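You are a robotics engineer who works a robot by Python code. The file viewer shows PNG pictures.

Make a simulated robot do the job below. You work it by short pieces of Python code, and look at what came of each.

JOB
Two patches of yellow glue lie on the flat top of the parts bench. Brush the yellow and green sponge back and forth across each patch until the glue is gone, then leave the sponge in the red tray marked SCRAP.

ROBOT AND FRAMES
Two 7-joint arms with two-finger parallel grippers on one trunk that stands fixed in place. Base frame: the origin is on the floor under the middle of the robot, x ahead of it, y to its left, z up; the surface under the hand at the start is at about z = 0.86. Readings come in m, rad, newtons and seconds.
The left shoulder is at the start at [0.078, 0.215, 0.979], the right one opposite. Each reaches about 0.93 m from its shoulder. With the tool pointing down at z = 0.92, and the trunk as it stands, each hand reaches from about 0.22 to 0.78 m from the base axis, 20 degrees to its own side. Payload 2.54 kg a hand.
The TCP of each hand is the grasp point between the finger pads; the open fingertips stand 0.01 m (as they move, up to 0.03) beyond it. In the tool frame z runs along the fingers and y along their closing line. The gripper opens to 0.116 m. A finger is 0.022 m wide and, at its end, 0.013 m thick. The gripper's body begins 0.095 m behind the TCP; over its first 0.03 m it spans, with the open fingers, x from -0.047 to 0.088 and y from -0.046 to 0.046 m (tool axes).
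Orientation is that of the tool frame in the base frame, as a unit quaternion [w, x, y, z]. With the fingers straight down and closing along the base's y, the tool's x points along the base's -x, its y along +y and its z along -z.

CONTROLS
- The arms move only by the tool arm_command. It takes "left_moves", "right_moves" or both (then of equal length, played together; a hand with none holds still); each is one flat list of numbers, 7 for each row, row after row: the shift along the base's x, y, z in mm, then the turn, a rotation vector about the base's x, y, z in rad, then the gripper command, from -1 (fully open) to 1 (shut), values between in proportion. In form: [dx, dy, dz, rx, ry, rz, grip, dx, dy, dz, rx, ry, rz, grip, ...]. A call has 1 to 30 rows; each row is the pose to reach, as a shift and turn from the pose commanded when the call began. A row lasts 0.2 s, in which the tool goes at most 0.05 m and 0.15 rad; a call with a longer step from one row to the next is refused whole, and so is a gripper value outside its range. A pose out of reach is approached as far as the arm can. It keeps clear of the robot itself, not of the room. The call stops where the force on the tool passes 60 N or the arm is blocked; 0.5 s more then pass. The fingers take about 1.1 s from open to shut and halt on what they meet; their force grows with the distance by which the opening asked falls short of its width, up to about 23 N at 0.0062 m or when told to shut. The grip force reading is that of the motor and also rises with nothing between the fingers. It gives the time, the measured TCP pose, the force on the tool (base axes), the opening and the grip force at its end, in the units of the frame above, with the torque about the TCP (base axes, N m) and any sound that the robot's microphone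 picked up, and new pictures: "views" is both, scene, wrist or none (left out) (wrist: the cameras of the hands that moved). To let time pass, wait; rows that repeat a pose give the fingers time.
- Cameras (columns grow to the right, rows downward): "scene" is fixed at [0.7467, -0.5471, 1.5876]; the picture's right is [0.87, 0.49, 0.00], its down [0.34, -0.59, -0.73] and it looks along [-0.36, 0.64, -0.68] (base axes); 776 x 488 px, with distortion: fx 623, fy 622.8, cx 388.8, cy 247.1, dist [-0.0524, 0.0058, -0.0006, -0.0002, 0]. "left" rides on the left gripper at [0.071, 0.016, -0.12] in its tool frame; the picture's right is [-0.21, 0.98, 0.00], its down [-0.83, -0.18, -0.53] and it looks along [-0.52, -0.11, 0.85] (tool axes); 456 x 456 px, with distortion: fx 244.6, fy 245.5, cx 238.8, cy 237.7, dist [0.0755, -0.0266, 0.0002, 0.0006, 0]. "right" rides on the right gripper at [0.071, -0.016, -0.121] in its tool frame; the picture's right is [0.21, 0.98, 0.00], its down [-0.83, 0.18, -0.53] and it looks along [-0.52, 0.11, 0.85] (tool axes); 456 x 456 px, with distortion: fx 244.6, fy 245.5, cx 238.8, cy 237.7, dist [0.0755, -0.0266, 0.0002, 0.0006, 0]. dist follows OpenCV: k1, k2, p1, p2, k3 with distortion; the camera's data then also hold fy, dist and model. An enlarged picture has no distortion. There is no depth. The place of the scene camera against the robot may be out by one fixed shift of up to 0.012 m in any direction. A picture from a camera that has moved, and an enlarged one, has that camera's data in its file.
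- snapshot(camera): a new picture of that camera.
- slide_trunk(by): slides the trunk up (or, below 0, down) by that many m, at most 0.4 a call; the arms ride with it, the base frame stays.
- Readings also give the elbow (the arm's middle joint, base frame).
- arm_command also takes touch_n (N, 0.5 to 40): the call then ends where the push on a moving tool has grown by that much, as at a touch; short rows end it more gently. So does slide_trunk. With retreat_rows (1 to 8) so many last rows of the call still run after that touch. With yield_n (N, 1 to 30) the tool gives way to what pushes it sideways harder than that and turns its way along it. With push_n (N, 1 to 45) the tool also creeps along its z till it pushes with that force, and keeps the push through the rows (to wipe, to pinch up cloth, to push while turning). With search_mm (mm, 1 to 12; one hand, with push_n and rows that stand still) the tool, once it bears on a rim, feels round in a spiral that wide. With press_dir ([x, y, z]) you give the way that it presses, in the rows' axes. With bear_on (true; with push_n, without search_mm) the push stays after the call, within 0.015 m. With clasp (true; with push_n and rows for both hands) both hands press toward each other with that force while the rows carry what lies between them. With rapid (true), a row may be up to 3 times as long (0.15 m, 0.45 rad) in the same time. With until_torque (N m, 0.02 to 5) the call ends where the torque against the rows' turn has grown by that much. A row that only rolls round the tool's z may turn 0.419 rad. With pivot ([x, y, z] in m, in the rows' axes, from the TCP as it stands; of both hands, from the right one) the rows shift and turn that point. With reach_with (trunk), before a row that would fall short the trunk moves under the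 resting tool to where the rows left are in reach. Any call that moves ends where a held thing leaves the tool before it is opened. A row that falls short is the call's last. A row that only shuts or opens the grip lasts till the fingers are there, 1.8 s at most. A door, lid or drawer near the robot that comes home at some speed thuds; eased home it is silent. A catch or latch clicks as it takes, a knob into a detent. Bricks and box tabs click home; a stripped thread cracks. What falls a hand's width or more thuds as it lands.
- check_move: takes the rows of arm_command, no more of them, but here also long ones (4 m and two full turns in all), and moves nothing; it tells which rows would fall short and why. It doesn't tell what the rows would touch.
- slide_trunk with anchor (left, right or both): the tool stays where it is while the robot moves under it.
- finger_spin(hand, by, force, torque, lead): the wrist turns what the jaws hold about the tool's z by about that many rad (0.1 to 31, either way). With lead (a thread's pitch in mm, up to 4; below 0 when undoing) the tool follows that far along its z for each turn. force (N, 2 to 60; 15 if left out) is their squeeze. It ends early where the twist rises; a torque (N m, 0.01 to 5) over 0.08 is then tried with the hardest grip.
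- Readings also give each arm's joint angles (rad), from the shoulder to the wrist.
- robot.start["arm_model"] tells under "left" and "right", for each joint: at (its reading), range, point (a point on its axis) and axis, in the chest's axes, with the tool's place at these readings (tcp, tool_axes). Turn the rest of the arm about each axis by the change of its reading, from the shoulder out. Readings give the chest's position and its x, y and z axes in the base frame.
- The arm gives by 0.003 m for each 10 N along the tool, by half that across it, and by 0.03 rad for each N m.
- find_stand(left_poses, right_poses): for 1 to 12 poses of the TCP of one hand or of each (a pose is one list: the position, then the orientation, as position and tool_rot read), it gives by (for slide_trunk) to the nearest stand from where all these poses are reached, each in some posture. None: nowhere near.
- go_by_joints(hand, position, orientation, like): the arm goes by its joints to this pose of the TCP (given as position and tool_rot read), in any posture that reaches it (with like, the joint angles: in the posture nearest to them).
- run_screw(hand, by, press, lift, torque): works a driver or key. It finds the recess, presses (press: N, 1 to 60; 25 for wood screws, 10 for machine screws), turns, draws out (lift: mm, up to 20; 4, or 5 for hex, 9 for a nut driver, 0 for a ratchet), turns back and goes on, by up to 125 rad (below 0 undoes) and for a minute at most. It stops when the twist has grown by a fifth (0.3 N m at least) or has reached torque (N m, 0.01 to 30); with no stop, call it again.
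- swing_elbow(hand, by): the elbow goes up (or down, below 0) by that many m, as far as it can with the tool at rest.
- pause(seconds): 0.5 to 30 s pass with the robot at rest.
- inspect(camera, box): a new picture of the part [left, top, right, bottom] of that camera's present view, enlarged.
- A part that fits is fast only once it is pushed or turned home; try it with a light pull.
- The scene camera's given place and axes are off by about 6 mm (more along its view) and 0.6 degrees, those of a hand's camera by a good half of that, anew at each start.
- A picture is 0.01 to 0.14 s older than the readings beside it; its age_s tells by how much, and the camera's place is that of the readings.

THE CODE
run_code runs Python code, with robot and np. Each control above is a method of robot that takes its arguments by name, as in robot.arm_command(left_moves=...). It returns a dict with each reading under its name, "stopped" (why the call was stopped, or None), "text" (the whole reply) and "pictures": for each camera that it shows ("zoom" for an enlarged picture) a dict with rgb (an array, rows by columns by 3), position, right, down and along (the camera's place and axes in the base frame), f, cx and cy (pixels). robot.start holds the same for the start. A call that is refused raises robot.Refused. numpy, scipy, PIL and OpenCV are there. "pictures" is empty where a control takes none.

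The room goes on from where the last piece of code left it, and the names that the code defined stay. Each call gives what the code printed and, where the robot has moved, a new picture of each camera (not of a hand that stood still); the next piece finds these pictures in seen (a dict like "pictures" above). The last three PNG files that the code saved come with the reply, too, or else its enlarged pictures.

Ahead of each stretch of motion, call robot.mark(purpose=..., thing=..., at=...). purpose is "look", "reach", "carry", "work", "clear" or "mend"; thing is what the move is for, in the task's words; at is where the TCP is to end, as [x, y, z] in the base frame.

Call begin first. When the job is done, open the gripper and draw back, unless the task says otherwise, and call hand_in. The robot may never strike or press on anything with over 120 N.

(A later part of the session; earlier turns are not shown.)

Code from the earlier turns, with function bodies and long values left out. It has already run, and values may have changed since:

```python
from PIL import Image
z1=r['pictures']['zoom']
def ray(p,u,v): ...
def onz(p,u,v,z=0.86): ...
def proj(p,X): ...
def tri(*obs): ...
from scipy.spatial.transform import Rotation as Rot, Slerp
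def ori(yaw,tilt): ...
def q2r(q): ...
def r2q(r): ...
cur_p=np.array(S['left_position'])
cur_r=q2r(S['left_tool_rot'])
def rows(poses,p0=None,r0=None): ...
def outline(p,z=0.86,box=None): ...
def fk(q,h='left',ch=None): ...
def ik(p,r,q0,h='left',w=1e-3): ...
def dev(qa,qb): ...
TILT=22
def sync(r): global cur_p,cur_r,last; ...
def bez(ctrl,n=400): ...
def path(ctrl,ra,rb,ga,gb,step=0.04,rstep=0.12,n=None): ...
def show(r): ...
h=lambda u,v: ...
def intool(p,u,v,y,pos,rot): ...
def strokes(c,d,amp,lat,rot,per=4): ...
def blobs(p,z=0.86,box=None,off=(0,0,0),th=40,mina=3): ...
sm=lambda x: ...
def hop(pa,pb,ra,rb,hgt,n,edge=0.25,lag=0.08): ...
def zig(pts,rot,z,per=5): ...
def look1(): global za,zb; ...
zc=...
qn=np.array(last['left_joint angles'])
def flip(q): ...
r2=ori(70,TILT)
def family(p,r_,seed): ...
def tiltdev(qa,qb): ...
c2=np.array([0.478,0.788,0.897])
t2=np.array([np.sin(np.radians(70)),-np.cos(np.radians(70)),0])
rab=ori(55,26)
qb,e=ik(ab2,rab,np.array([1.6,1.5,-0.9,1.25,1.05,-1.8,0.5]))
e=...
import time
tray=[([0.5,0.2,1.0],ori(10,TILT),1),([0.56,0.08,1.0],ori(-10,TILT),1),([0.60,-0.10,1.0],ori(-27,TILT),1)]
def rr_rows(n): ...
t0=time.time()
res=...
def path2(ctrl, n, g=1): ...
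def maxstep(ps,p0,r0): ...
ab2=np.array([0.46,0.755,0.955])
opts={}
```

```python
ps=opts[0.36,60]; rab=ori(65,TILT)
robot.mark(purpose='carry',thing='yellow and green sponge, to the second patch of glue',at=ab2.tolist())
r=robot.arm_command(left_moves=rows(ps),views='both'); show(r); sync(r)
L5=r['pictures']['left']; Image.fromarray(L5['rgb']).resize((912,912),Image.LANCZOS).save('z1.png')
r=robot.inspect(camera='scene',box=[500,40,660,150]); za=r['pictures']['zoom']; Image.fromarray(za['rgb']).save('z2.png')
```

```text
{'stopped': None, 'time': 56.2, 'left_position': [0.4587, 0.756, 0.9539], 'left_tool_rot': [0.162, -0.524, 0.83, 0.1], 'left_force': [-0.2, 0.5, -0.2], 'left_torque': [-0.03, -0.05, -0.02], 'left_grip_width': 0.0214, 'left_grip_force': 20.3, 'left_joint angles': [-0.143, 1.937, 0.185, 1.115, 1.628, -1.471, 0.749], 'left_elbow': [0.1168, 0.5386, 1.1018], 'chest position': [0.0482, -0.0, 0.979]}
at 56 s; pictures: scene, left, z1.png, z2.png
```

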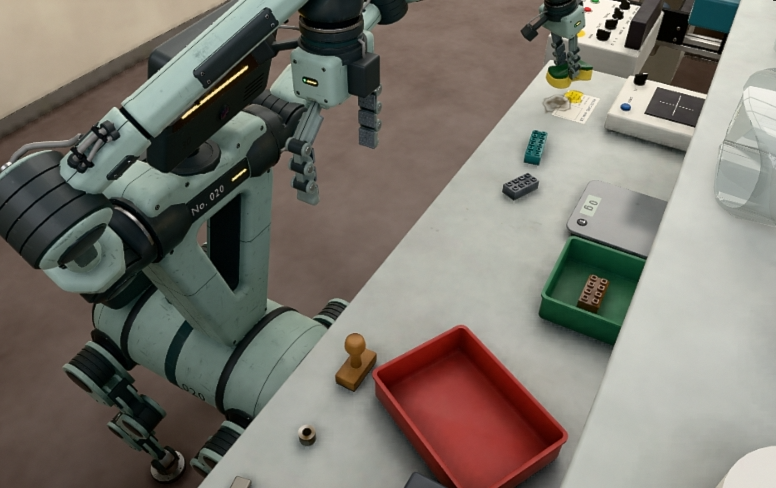

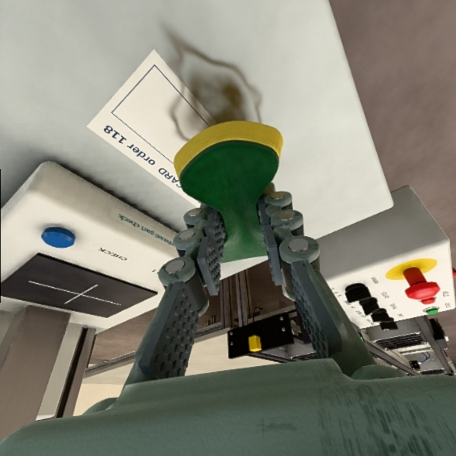

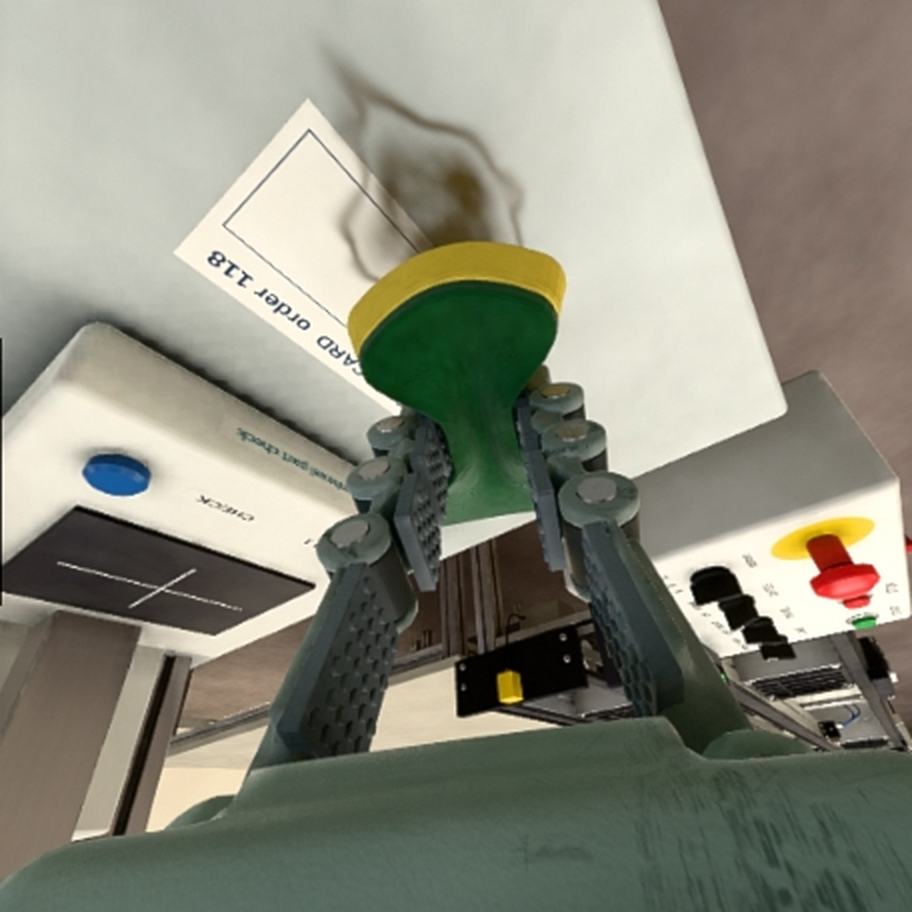

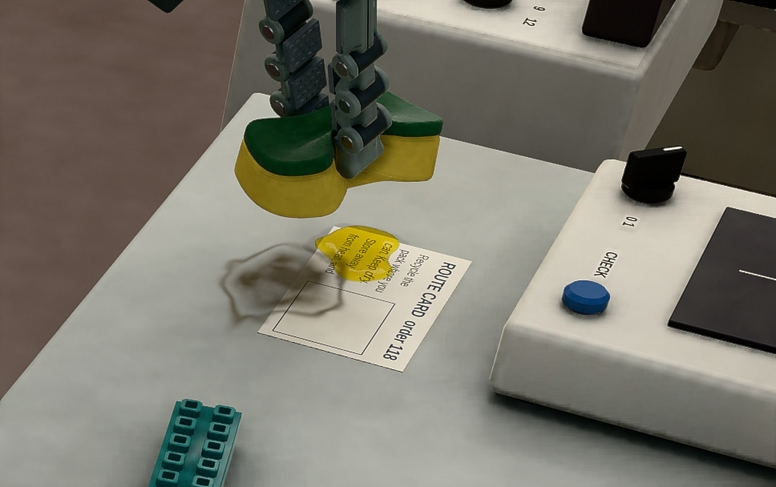

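```python
A_=onz(L5,*h(308,98)); B_=onz(L5,*h(173,254)); print(A_,B_)
off2=((A_-[0.4595,0.6997,0.86])+(B_-[0.5354,0.6989,0.86]))/2; print(off2)
o2=outline(z1,box=[280,150,420,250])+off2; print(o2.min(0),o2.max(0),o2.mean(0))
print('gauge',onz(L5,*h(97,322)),onz(L5,*h(350,462)),'corner',onz(L5,*h(788,412)),'edge',onz(L5,*h(660,0)))
for yw in (60,70,80,90):
    d=np.array([np.cos(np.radians(yw)),np.sin(np.radians(yw)),0]); t=np.array([d[1],-d[0],0])
    pc=(o2.min(0)+o2.max(0))/2; c=pc-0.007*d; c[2]=0.896
    rr_=ori(yw,TILT)
    print(yw,np.ptp(o2@d),np.ptp(o2@t),robot.check_move(left_moves=rows([(c,rr_,1),(c+0.04*t,rr_,1),(c-0.04*t,rr_,1),(c+0.04*t+0.025*d,rr_,1),(c-0.04*t+0.03*d,rr_,1)]))['text'])
```

```text
[0.4594 0.6837 0.86  ] [0.5345 0.6833 0.86  ]
[-0.0005 -0.0158  0.    ]
[0.4543 0.7589 0.86  ] [0.5005 0.8209 0.86  ] [0.479  0.7916 0.86  ]
gauge [0.5841 0.6796 0.86  ] [0.5811 0.8043 0.86  ] corner [0.3723 0.9364 0.86  ] edge [0.3695 0.7281 0.86  ]
60 0.05533326217766066 0.052930559916157666 every row is in reach
70 0.05855452234061398 0.050123525229786914 every row is in reach
80 0.06085342633571933 0.04853566164279033 every row is in reach
90 0.061960782268733805 0.046184823079227555 every row is in reach
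at 56 s; pictures: scene
```

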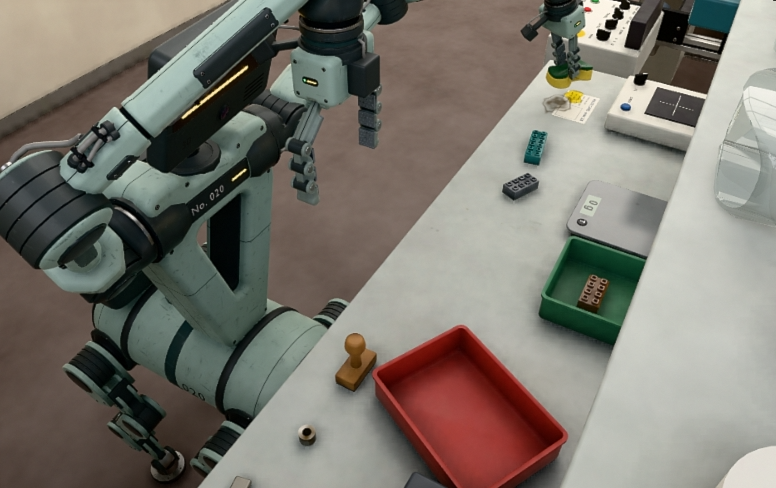

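```python
r2=ori(85,TILT); c2=np.array([0.477,0.783,0.902])
ps=path([ab2,c2+[0,0,0.035],c2],rab,r2,1,1,n=6)
robot.mark(purpose='carry',thing='yellow and green sponge, onto the second patch of glue',at=c2.tolist())
r=robot.arm_command(left_moves=rows(ps,cur_p,cur_r)); show(r); sync(r)
if r['stopped'] is None:
    pts=[c2[:2],(0.462,0.784),(0.492,0.782),(0.456,0.785),(0.499,0.781),(0.449,0.785)]
    ps=[(c2,r2,1)]+zig(pts,r2,0.902,per=4)
    robot.mark(purpose='work',thing='second patch of yellow glue',at=ps[-1][0].tolist())
    r=robot.arm_command(left_moves=rows(ps,c2,r2),push_n=7,press_dir=[0,0,-1],views='both'); show(r); sync(r)
def look2():
    global za,zc
    r=robot.inspect(camera='scene',box=[515,55,635,135]); za=r['pictures']['zoom']; Image.fromarray(za['rgb']).save('z1.png')
    r=robot.inspect(camera='left',box=[60,40,400,380]); zc=r['pictures']['zoom']; Image.fromarray(zc['rgb']).resize((912,912),Image.LANCZOS).save('z2.png')
look2()
```

```text
{'stopped': None, 'time': 57.8, 'left_position': [0.4772, 0.781, 0.9022], 'left_tool_rot': [0.141, -0.666, 0.721, 0.13], 'left_force': [0.1, 0.0, 3.6], 'left_torque': [-0.02, 0.02, -0.02], 'left_grip_width': 0.0218, 'left_grip_force': 20.7, 'left_joint angles': [-0.515, 2.032, 0.257, 0.929, 1.735, -1.384, 1.058], 'left_elbow': [0.174, 0.5276, 1.1096], 'chest position': [0.0481, -0.0002, 0.979]}
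{'stopped': None, 'time': 62.6, 'left_position': [0.4503, 0.7838, 0.8958], 'left_tool_rot': [0.144, -0.666, 0.721, 0.127], 'left_force': [1.8, 0.2, 6.1], 'left_torque': [0.02, -0.07, 0.0], 'left_grip_width': 0.0218, 'left_grip_force': 21.3, 'left_joint angles': [-0.333, 1.941, 0.187, 1.047, 1.618, -1.415, 1.093], 'left_elbow': [0.137, 0.541, 1.0948], 'chest position': [0.048, -0.0004, 0.979]}
at 63 s; pictures: scene, left, z1.png, z2.png
```

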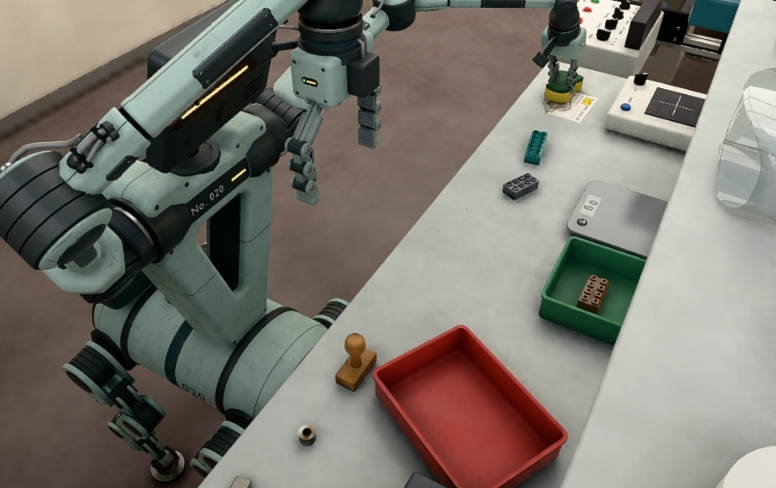

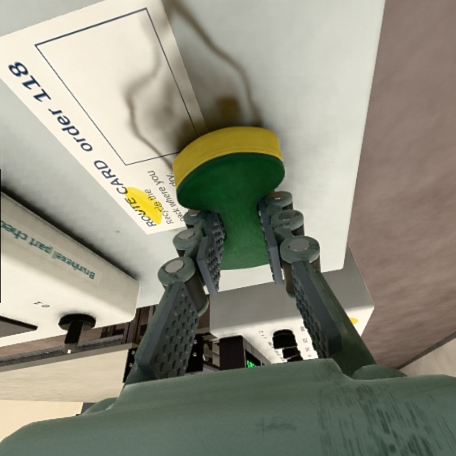

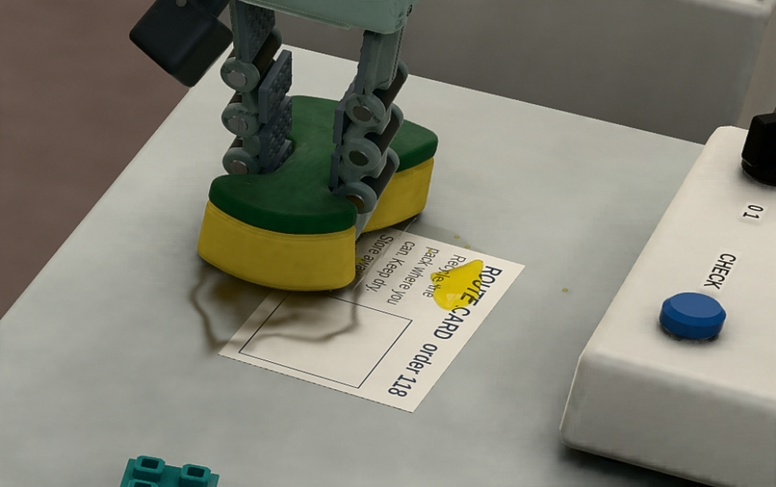

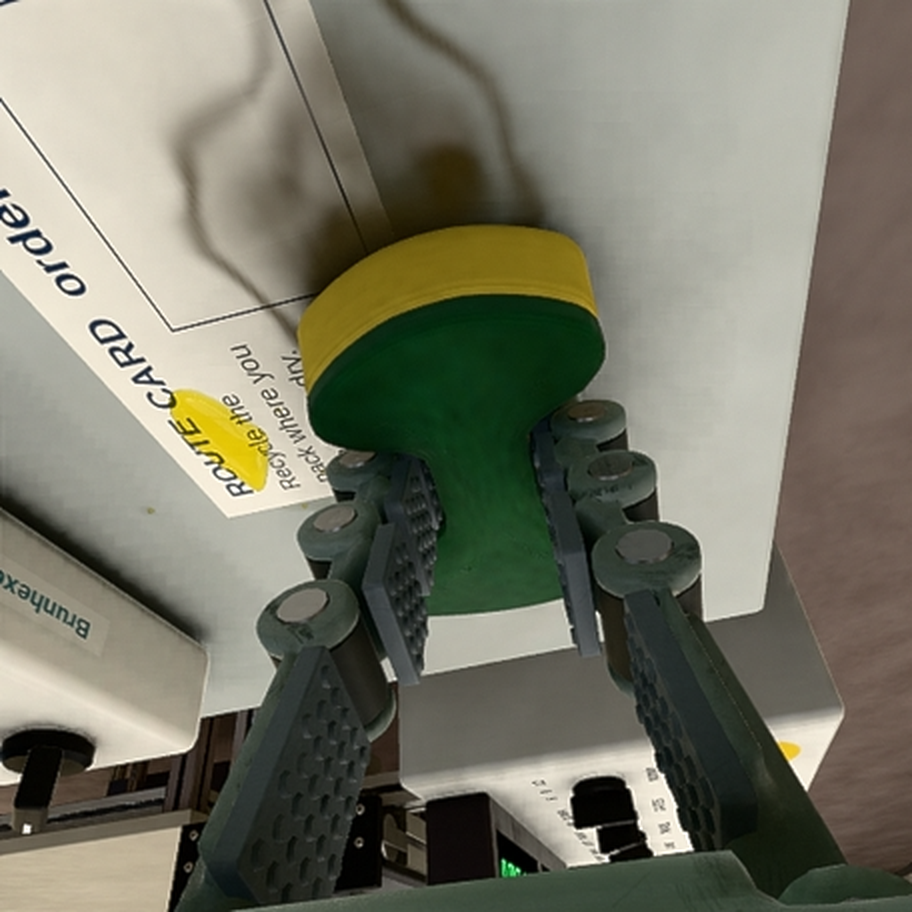

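```python
blobs(za,off=off2,box=[400,200,620,330]); print('hand'); blobs(zc,box=[100,360,290,540])
base=np.array([0.449,0.785,0.895]); d2=np.array([0.529,0.760,0.895])
ps=path([base,base+[0,0,0.035],d2+[0,0,0.035],d2],r2,r2,1,1,n=7)+[(d2,r2,1)]
chk=robot.check_move(left_moves=rows(ps,base,r2))['text']; print(chk)
if 'every row' in chk:
    robot.mark(purpose='work',thing='rest of the second patch of yellow glue',at=d2.tolist())
    r=robot.arm_command(left_moves=rows(ps,base,r2),views='both'); show(r); sync(r)
    look2(); blobs(za,off=off2)
```

```text
[0.5486 0.7986] [0.5498 0.8005] mm2 1.2
[0.5004 0.7611] [0.5216 0.8062] mm2 567.3
[0.4944 0.8019] [0.4954 0.8044] mm2 1.7
[0.5061 0.813 ] [0.5072 0.8147] mm2 1.1
[0.5002 0.8187] [0.5011 0.8198] mm2 0.6
[0.4726 0.8205] [0.4825 0.8424] mm2 121.5
hand
every row is in reach
{'stopped': None, 'time': 65.0, 'left_position': [0.5311, 0.7575, 0.8985], 'left_tool_rot': [0.142, -0.665, 0.721, 0.129], 'left_force': [-0.7, 0.7, 7.3], 'left_torque': [0.05, 0.03, 0.01], 'left_grip_width': 0.0218, 'left_grip_force': 21.8, 'left_joint angles': [-0.752, 2.145, 0.38, 0.801, 1.84, -1.36, 1.073], 'left_elbow': [0.2241, 0.5051, 1.1115], 'chest position': [0.0477, -0.0005, 0.9791]}
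[0.4883 0.7184] [0.557  0.7791] mm2 2594.8
[0.4802 0.7828] [0.4807 0.7838] mm2 0.3
[0.4724 0.7795] [0.4731 0.781 ] mm2 0.6
[0.4748 0.7833] [0.4754 0.7843] mm2 0.3
[0.4475 0.778 ] [0.4487 0.7799] mm2 1.6
[0.5495 0.7818] [0.5637 0.8499] mm2 614.6
[0.4506 0.7921] [0.4525 0.7954] mm2 4.4
[0.4495 0.8132] [0.4508 0.8152] mm2 1.6
[0.4243 0.7844] [0.4345 0.8041] mm2 131.6
[0.442  0.8164] [0.4435 0.8184] mm2 1.8
[0.5171 1.0379] [0.519  1.0628] mm2 23.7
at 66 s; pictures: scene, left, z1.png, z2.png
```

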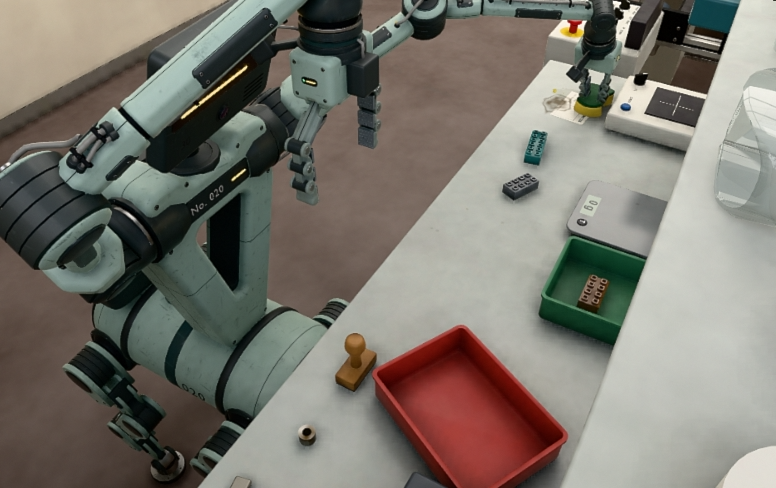

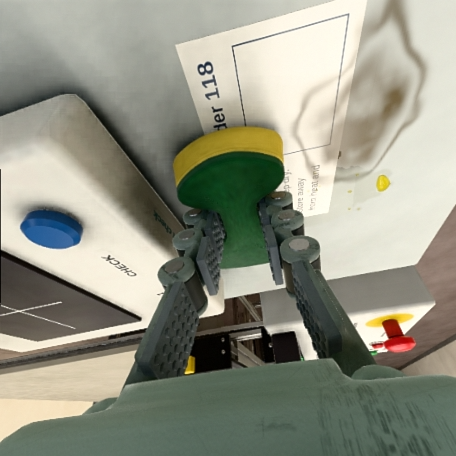

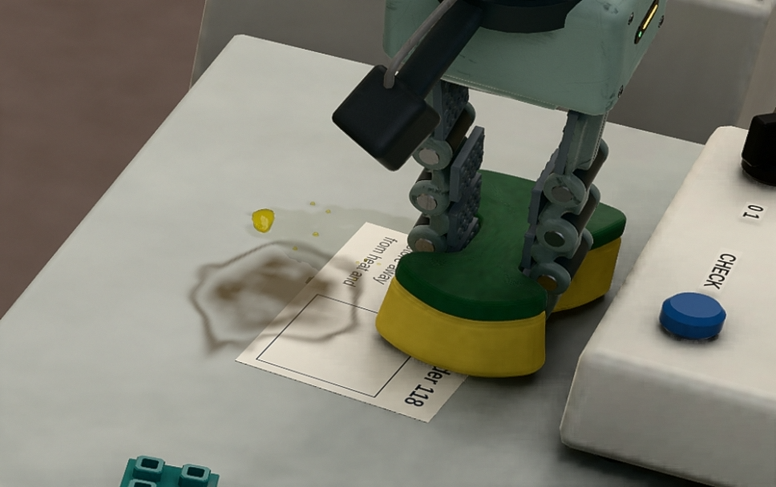

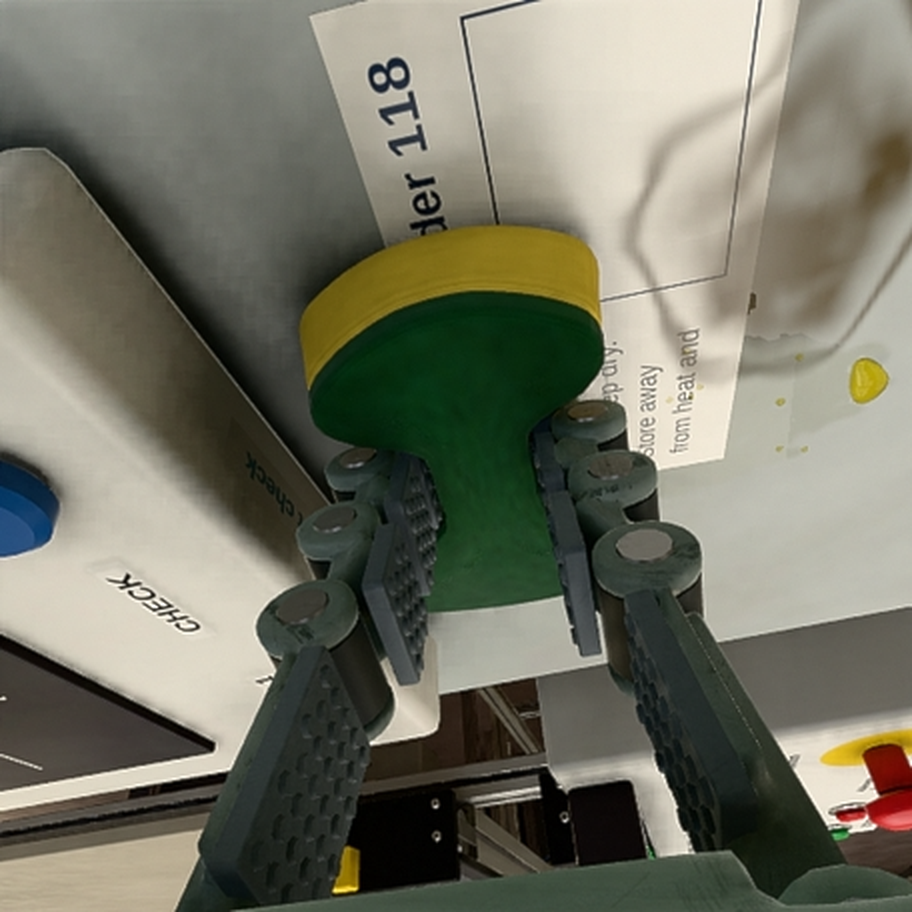

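```python
print('orig',onz(z1,232,298),onz(z1,408,346))
print('prev',onz(za,219,354),onz(za,413,412),onz(za,524,266))
print('now ',onz(za,236,361),onz(za,428,422))
L6=last['pictures']['left']; print('hand now',onz(L6,175,45),onz(L6,329,212))
```

```text
orig [0.4595 0.6997 0.86  ] [0.5354 0.6989 0.86  ]
prev [0.4492 0.7026 0.86  ] [0.5252 0.6983 0.86  ] [0.531  0.8253 0.86  ]
now  [0.4564 0.7009 0.86  ] [0.5321 0.6943 0.86  ]
hand now [0.5322 0.6771 0.86  ] [0.4698 0.8064 0.86  ]
at 66 s; pictures: none, as the robot has not moved
```

```python
base=np.array([0.531,0.758,0.8965])
ps=zig([base[:2],(0.506,0.761),(0.527,0.759),(0.506,0.761),(0.524,0.759)],r2,0.8965,per=3)
e=ps[-1][0]; d3=np.array([0.430,0.762,0.896])
ps+=path([e,e+[0,0,0.04],d3+[0,0,0.04],d3],r2,r2,1,1,n=7)+[(d3,r2,1)]
chk=robot.check_move(left_moves=rows(ps,base,r2))['text']; print(chk)
if 'every row' in chk:
    robot.mark(purpose='work',thing='rest of the second patch of yellow glue',at=d3.tolist())
    r=robot.arm_command(left_moves=rows(ps,base,r2),views='both'); show(r); sync(r)
    look2(); blobs(za,off=off2)
```

```text
every row is in reach
{'stopped': None, 'time': 70.3, 'left_position': [0.43, 0.7627, 0.8976], 'left_tool_rot': [0.146, -0.665, 0.721, 0.127], 'left_force': [2.1, 0.9, 7.5], 'left_torque': [0.08, -0.11, -0.03], 'left_grip_width': 0.0218, 'left_grip_force': 20.8, 'left_joint angles': [-0.077, 1.866, 0.065, 1.218, 1.499, -1.494, 1.168], 'left_elbow': [0.1045, 0.5485, 1.0811], 'chest position': [0.0485, -0.0006, 0.9786]}
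[0.5375 0.764 ] [0.5387 0.7664] mm2 2.0
[0.5312 0.7732] [0.5322 0.7751] mm2 1.3
[0.5223 0.7954] [0.5238 0.7979] mm2 2.3
[0.4958 0.7998] [0.4967 0.8009] mm2 0.6
[0.4759 0.8017] [0.4787 0.8054] mm2 6.8
[0.3848 0.7252] [0.4554 0.7885] mm2 2586.6
[0.4418 0.786 ] [0.4629 0.8617] mm2 941.6
at 71 s; pictures: scene, left, z1.png, z2.png
```

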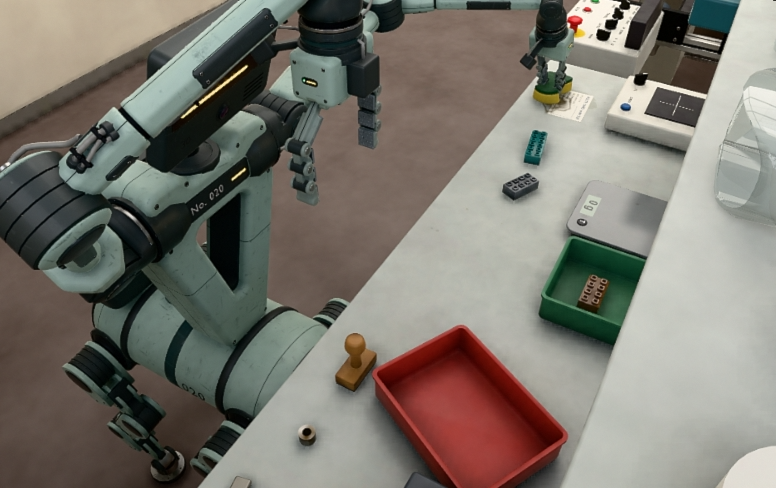

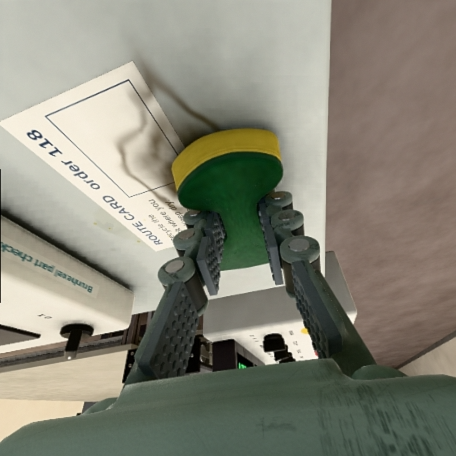

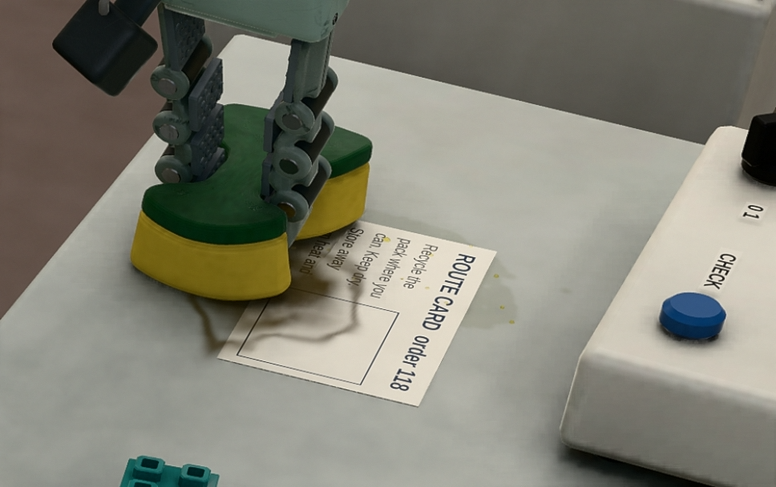

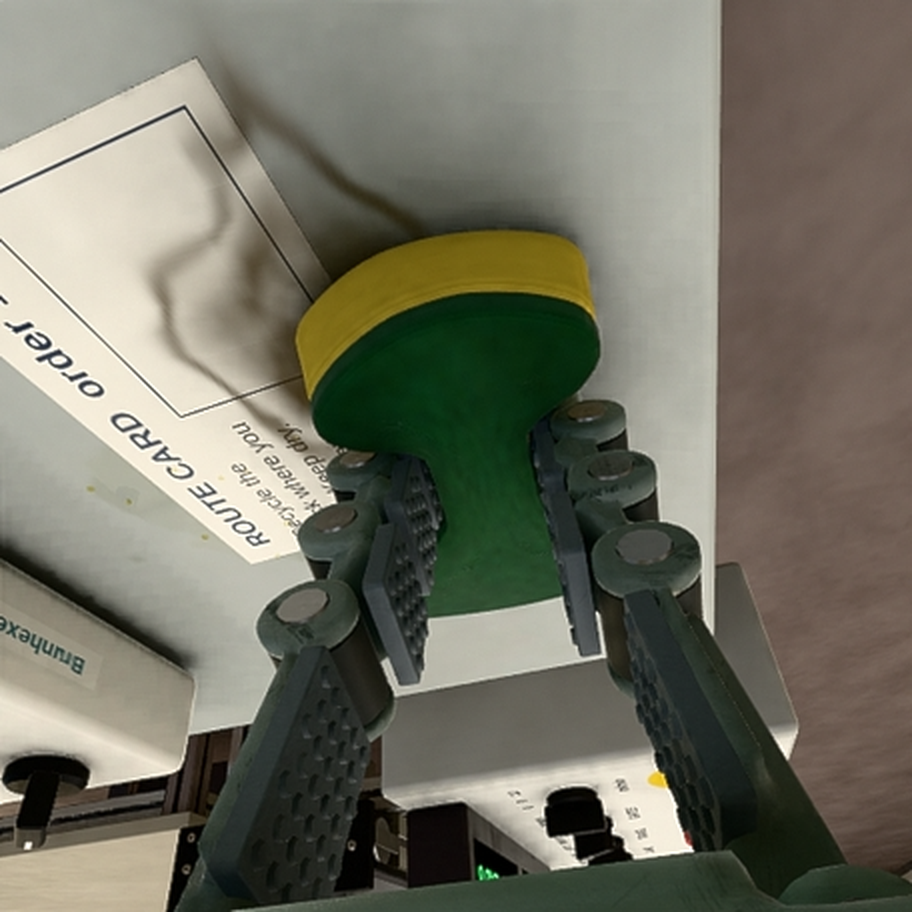

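```python
print('card',onz(za,218,358),onz(za,419,407),onz(za,497,251))
base=d3.copy()
ps=zig([base[:2],(0.415,0.765),(0.443,0.770),(0.416,0.774),(0.447,0.776)],r2,0.896,per=3)
e=ps[-1][0]; d4=np.array([0.484,0.772,0.896])
ps+=path([e,e+[0,0,0.025],d4+[0,0,0.025],d4],r2,r2,1,1,n=4)
ps+=zig([d4[:2],(0.497,0.771),(0.474,0.773),(0.494,0.771)],r2,0.896,per=3)
e=ps[-1][0]; d5=np.array([0.528,0.752,0.896])
ps+=path([e,e+[0,0,0.025],d5+[0,0,0.025],d5],r2,r2,1,1,n=5)
chk=robot.check_move(left_moves=rows(ps,base,r2))['text']; print(len(ps),chk)
if 'every row' in chk:
    robot.mark(purpose='work',thing='rest of the second patch of yellow glue',at=d5.tolist())
    r=robot.arm_command(left_moves=rows(ps,base,r2),views='both'); show(r); sync(r)
    look2(); blobs(za,off=off2)
    r=robot.inspect(camera='left',box=[270,90,450,270]); Image.fromarray(r['pictures']['zoom']['rgb']).resize((912,912),Image.LANCZOS).save('z3.png')
```

```text
card [0.4498 0.6996 0.86  ] [0.5261 0.7029 0.86  ] [0.5185 0.8317 0.86  ]
30 every row is in reach
{'stopped': None, 'time': 76.8, 'left_position': [0.5255, 0.7516, 0.8986], 'left_tool_rot': [0.142, -0.665, 0.721, 0.13], 'left_force': [-0.2, -0.5, 7.3], 'left_torque': [0.02, 0.05, -0.03], 'left_grip_width': 0.0225, 'left_grip_force': 21.5, 'left_joint angles': [-0.705, 2.119, 0.375, 0.867, 1.798, -1.365, 1.11], 'left_elbow': [0.2157, 0.5074, 1.109], 'chest position': [0.0481, -0.0009, 0.9787]}
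[0.5501 0.7617] [0.5525 0.7645] mm2 3.8
[0.4797 0.7657] [0.4808 0.7674] mm2 1.0
[0.4828 0.7125] [0.5513 0.7718] mm2 2599.1
[0.544  0.7754] [0.5583 0.8448] mm2 645.3
[0.4451 0.7903] [0.4464 0.7922] mm2 1.6
[0.4408 0.7907] [0.4422 0.7926] mm2 1.9
[0.4393 0.7946] [0.4406 0.7971] mm2 2.2
[0.4374 0.8028] [0.439  0.8047] mm2 1.8
[0.4289 0.7996] [0.4305 0.8018] mm2 1.9
[0.4343 0.8132] [0.4354 0.8156] mm2 1.5
[0.5108 1.0277] [0.5127 1.0515] mm2 22.9
at 78 s; pictures: scene, left, z1.png, z2.png, z3.png
```

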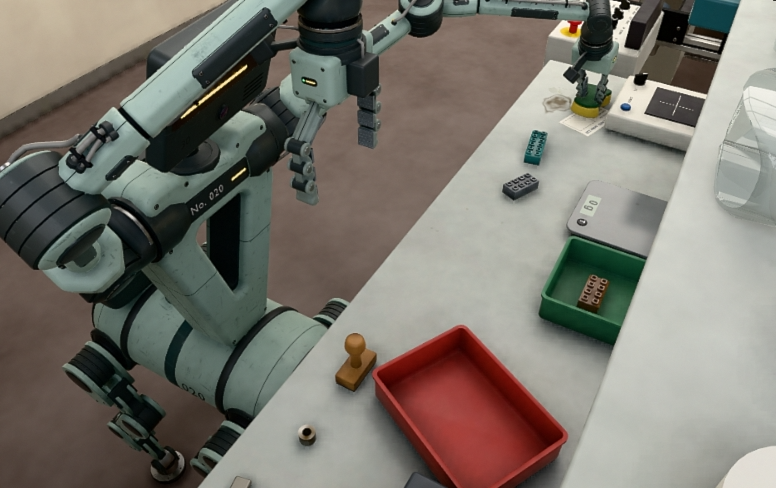

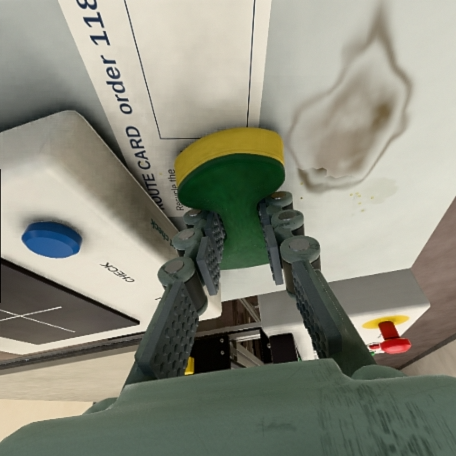

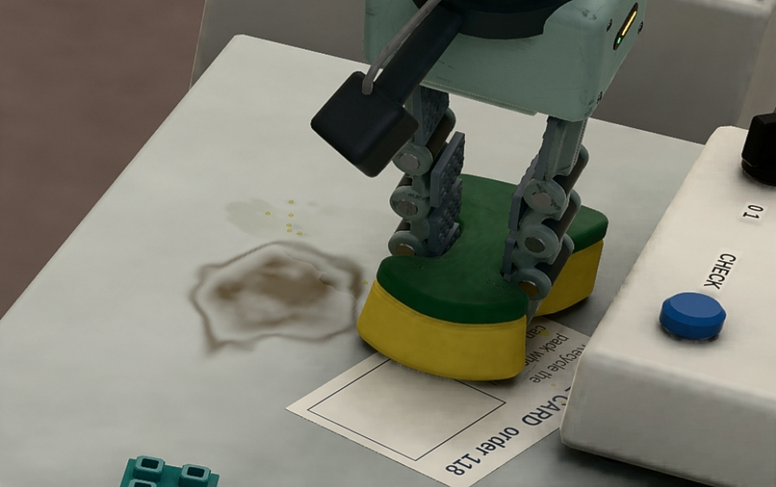

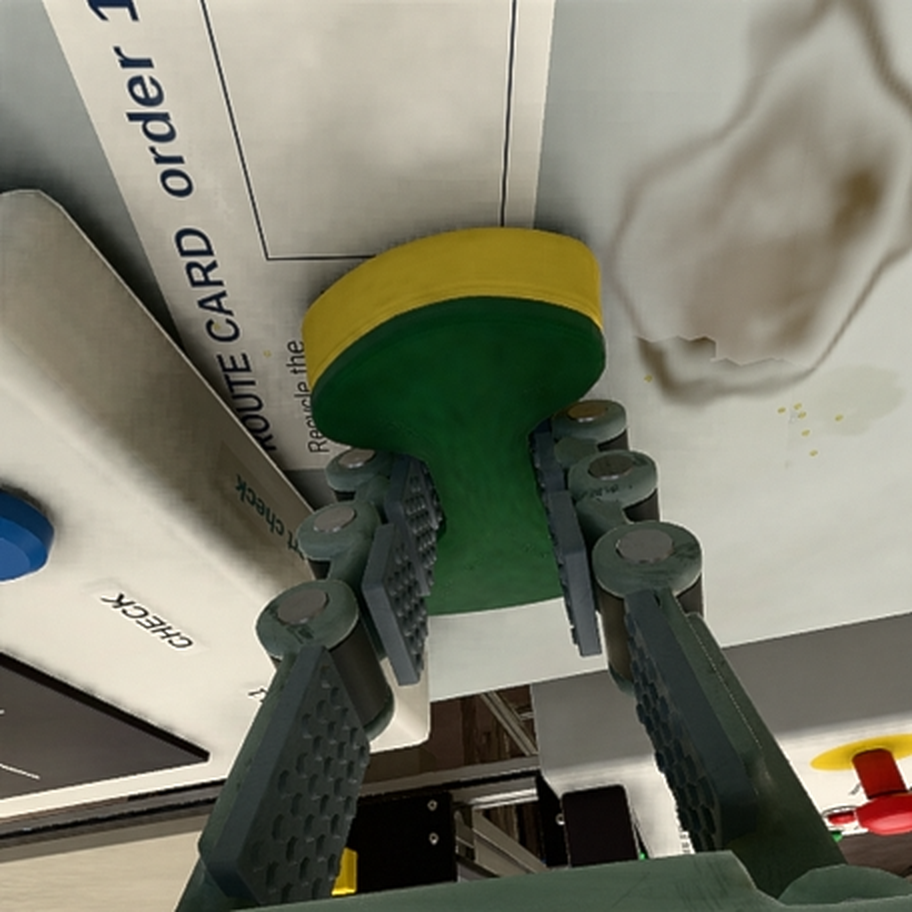

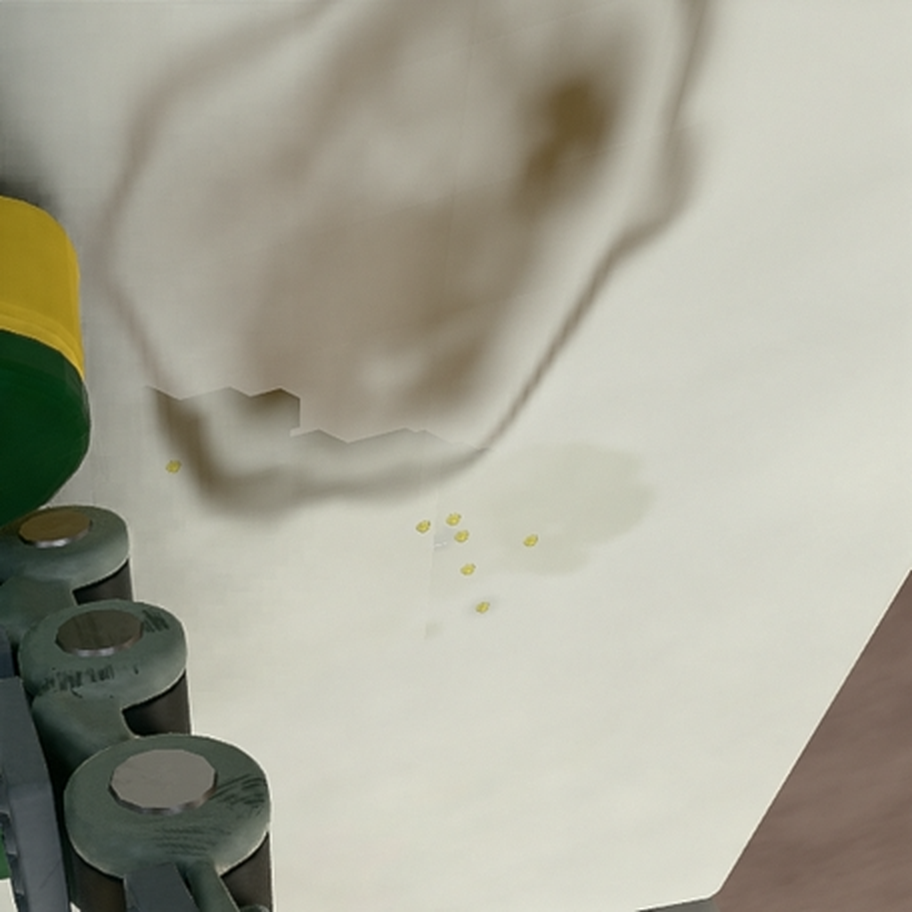

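```python
card0=np.array([[0.4595,0.6997],[0.5354,0.6989],[0.5347,0.8276],[0.4587,0.8285]])+off2[:2]
cc0=card0.mean(0); print('orig centre',cc0)
r=robot.inspect(camera='scene',box=[515,70,635,150]); zd=r['pictures']['zoom']; Image.fromarray(zd['rgb']).save('z1.png')
a=onz(za,286,408)+off2; e1_=onz(za,376,352)+off2; e2_=onz(za,448,486)+off2
print(a,np.degrees(np.arctan2(*(e1_-a)[[1,0]])),np.degrees(np.arctan2(*(e2_-a)[[1,0]])))
u_=(e2_-a)/np.linalg.norm(e2_-a); v_=(e1_-a)/np.linalg.norm(e1_-a)
print('corners',a,a+0.076*u_,a+0.076*u_+0.128*v_,a+0.128*v_)
cc=a+0.038*u_+0.064*v_; print(cc,cc[:2]-cc0)
print('hand',onz(zc,555,0),onz(zc,536,228),onz(zc,44,0),onz(zc,190,355),onz(zc,285,470))
```

```text
orig centre [0.4966 0.7479]
[0.483 0.662 0.86 ] 73.09416484443177 -18.39306610006894
corners [0.483 0.662 0.86 ] [0.5551 0.638  0.86  ] [0.5923 0.7605 0.86  ] [0.5202 0.7845 0.86  ]
[0.5376 0.7113 0.86  ] [ 0.0411 -0.0366]
hand [0.4074 0.7063 0.86  ] [0.3644 0.8369 0.86  ] [0.5559 0.6595 0.86  ] [0.6248 0.9275 0.86  ] [0.7817 2.3421 0.86  ]
at 78 s; pictures: z1.png
```

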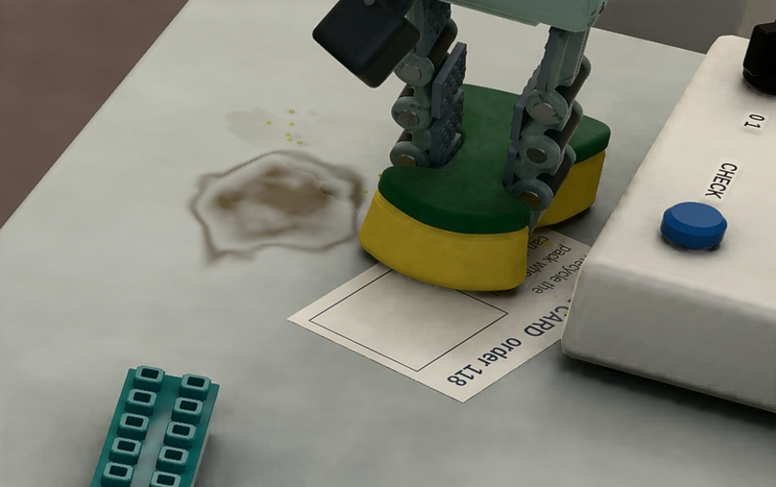

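```python
base=np.array([0.527,0.752,0.896]); m1=np.array([0.473,0.782,0.896]); rm=ori(101,TILT)
ps=path([base,m1],r2,rm,1,1,n=10)
chk=robot.check_move(left_moves=rows(ps,base,r2))['text']; print(len(ps),chk)
if 'every row' in chk:
    robot.mark(purpose='mend',thing='route card dragged by the sponge',at=m1.tolist())
    r=robot.arm_command(left_moves=rows(ps,base,r2),views='both'); show(r); sync(r)
    look2(); blobs(za,off=off2)
```

```text
10 every row is in reach
{'stopped': None, 'time': 80.7, 'left_position': [0.4734, 0.7824, 0.8971], 'left_tool_rot': [-0.124, 0.758, -0.623, -0.15], 'left_force': [1.1, 0.5, 6.2], 'left_torque': [0.06, 0.01, 0.0], 'left_grip_width': 0.0221, 'left_grip_force': 21.3, 'left_joint angles': [-0.651, 2.077, 0.309, 0.836, 1.759, -1.445, 1.295], 'left_elbow': [0.1998, 0.5173, 1.1078], 'chest position': [0.0484, -0.0007, 0.9785]}
[0.5362 0.7562] [0.5381 0.7589] mm2 3.4
[0.5212 0.7589] [0.5229 0.7615] mm2 2.4
[0.5321 0.7719] [0.5333 0.7738] mm2 1.4
[0.5158 0.7994] [0.5164 0.8004] mm2 0.3
[0.4353 0.7439] [0.5031 0.8107] mm2 2731.3
[0.4293 0.8   ] [0.4305 0.8018] mm2 1.1
[0.4852 0.8391] [0.4909 0.8684] mm2 27.6
at 81 s; pictures: scene, left, z1.png, z2.png
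```

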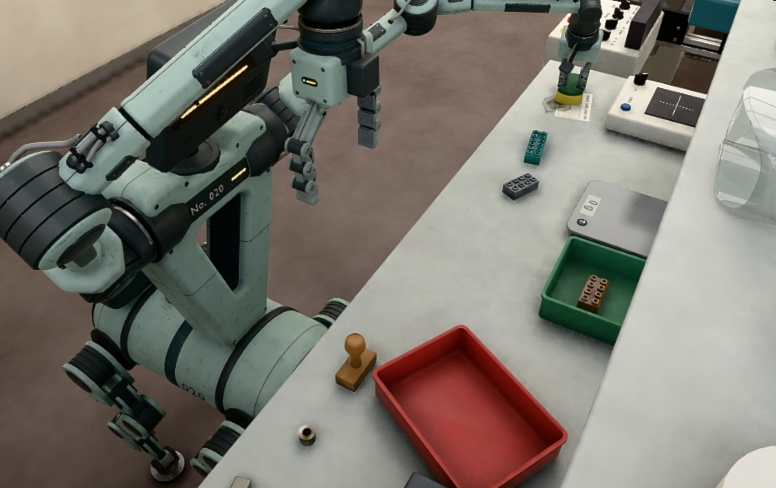

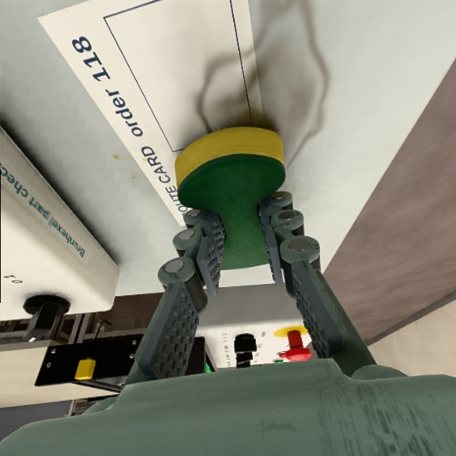

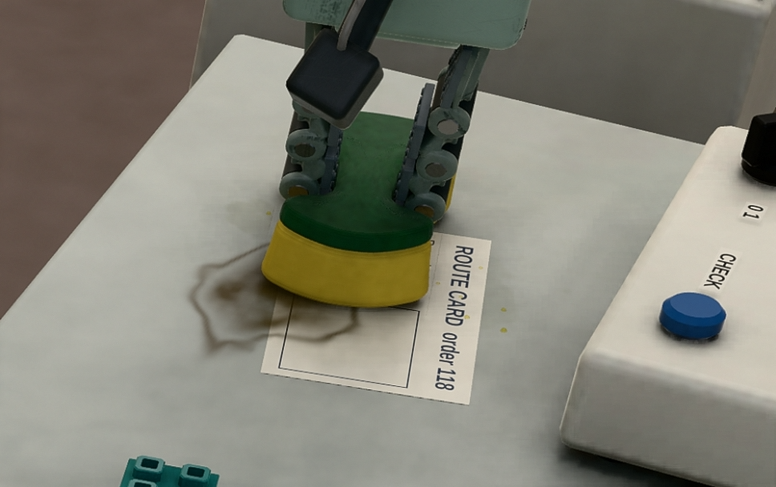

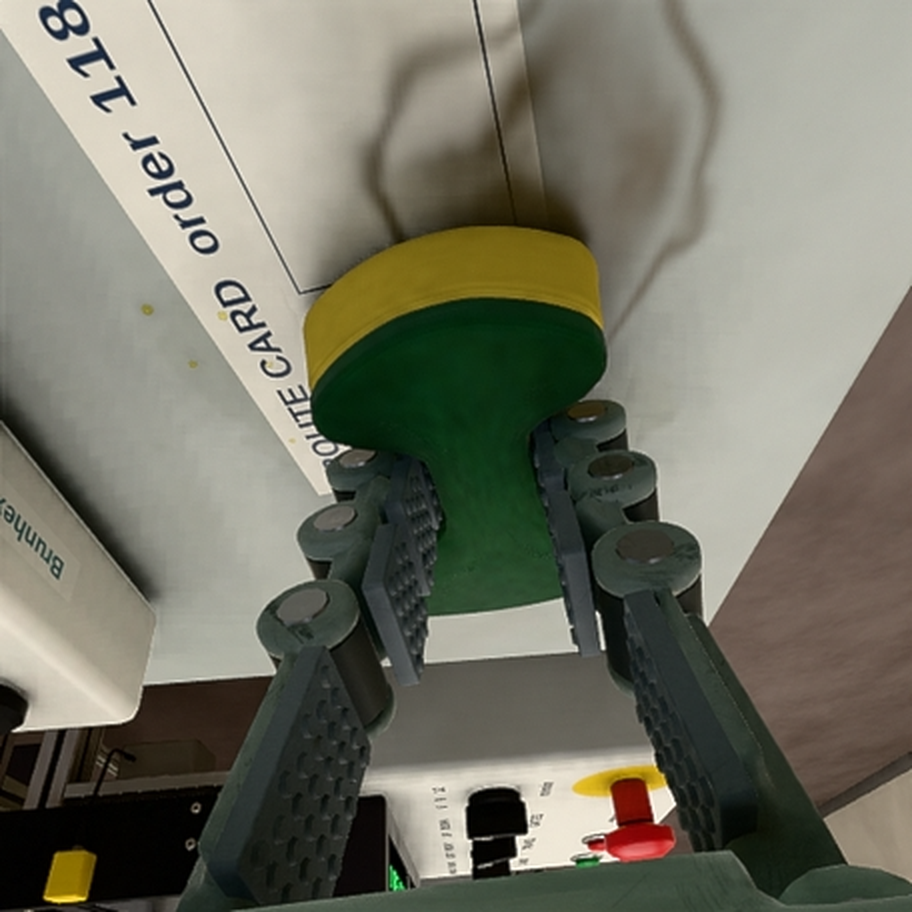

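```python
def cardpose(p,a,b,c):
    A,B,C=[onz(p,*x)+off2 for x in (a,b,c)]
    cc=(A+C)/2; ang=np.degrees(np.arctan2(*(C-B)[[1,0]]))-90.3
    print('corners',A,B,C,A+C-B,'shift',cc[:2]-cc0,'turn',round(ang,1)); return cc,ang
cc,ang=cardpose(za,(261,374),(470,405),(491,240))
```

```text
corners [0.4671 0.6807 0.86  ] [0.5416 0.6978 0.86  ] [0.5135 0.8233 0.86  ] [0.439  0.8063 0.86  ] shift [-0.0062  0.0042] turn 12.3
at 81 s; pictures: none, as the robot has not moved
```

```python
base=m1.copy(); d6=np.array([0.513,0.793,0.892]); r6=ori(88,TILT); r7=ori(83,TILT)
Z=np.array([0,0,1.])
ps=path([base,base+0.025*Z,base+0.04*Z,d6+0.044*Z,d6+0.03*Z,d6],rm,rm,1,1,n=9)
sl=Slerp([0,1],Rot.concatenate([rm,r6]))
ps=[(p,sl(float(np.clip((p[0]-base[0])/(d6[0]-base[0]),0,1))),1) for p,_,_ in ps]
ps+=[(d6,r6,1)]*2
d7=d6+[0.013,-0.003,0]
ps+=path([d6,d7],r6,r7,1,1,n=4)
up2=np.array([0.475,0.79,0.95])
ps+=path([d7,d7+0.03*Z,d7+0.058*Z,up2],r7,r7,1,1,n=6)
print(np.array([p[0] for p in ps]))
chk=robot.check_move(left_moves=rows(ps,base,rm))['text']; print(len(ps),maxstep(ps,base,rm),chk)
if 'every row' in chk:
    robot.mark(purpose='work',thing='last specks of the second patch of yellow glue',at=up2.tolist())
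    r=robot.arm_command(left_moves=rows(ps,base,rm),views='both'); show(r); sync(r)
    look2(); blobs(za,off=off2)
```

```text
[[0.473  0.782  0.8998]
 [0.4731 0.782  0.9098]
 [0.4743 0.7823 0.9243]
 [0.4863 0.7857 0.9345]
 [0.5037 0.7904 0.9336]
 [0.5124 0.7928 0.9204]
 [0.513  0.793  0.9058]
 [0.513  0.793  0.8958]
 [0.513  0.793  0.892 ]
 [0.513  0.793  0.892 ]
 [0.513  0.793  0.892 ]
 [0.515  0.7925 0.892 ]
 [0.5195 0.7915 0.892 ]
 [0.524  0.7905 0.892 ]
 [0.526  0.79   0.892 ]
 [0.526  0.79   0.8988]
 [0.5249 0.79   0.9157]
 [0.517  0.79   0.936 ]
 [0.4985 0.79   0.9473]
 [0.4818 0.79   0.9498]
 [0.475  0.79   0.95  ]]
21 (np.float64(0.0218), 0.099) every row is in reach
{'stopped': None, 'time': 86.0, 'left_position': [0.4725, 0.7934, 0.9437], 'left_tool_rot': [0.142, -0.652, 0.734, 0.126], 'left_force': [0.0, 0.2, -0.3], 'left_torque': [0.01, 0.0, 0.0], 'left_grip_width': 0.0216, 'left_grip_force': 19.9, 'left_joint angles': [-0.539, 2.051, 0.358, 0.81, 1.719, -1.457, 0.929], 'left_elbow': [0.1792, 0.521, 1.1131], 'chest position': [0.0487, -0.0001, 0.9785]}
[0.5258 0.7597] [0.527  0.7614] mm2 1.3
[0.4434 0.7938] [0.4444 0.7955] mm2 1.0
[0.4379 0.8038] [0.4391 0.8057] mm2 1.3
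[0.4295 0.7992] [0.4308 0.8012] mm2 1.6
[0.4088 0.8299] [0.4938 0.9817] mm2 4258.0
at 86 s; pictures: scene, left, z1.png, z2.png
```

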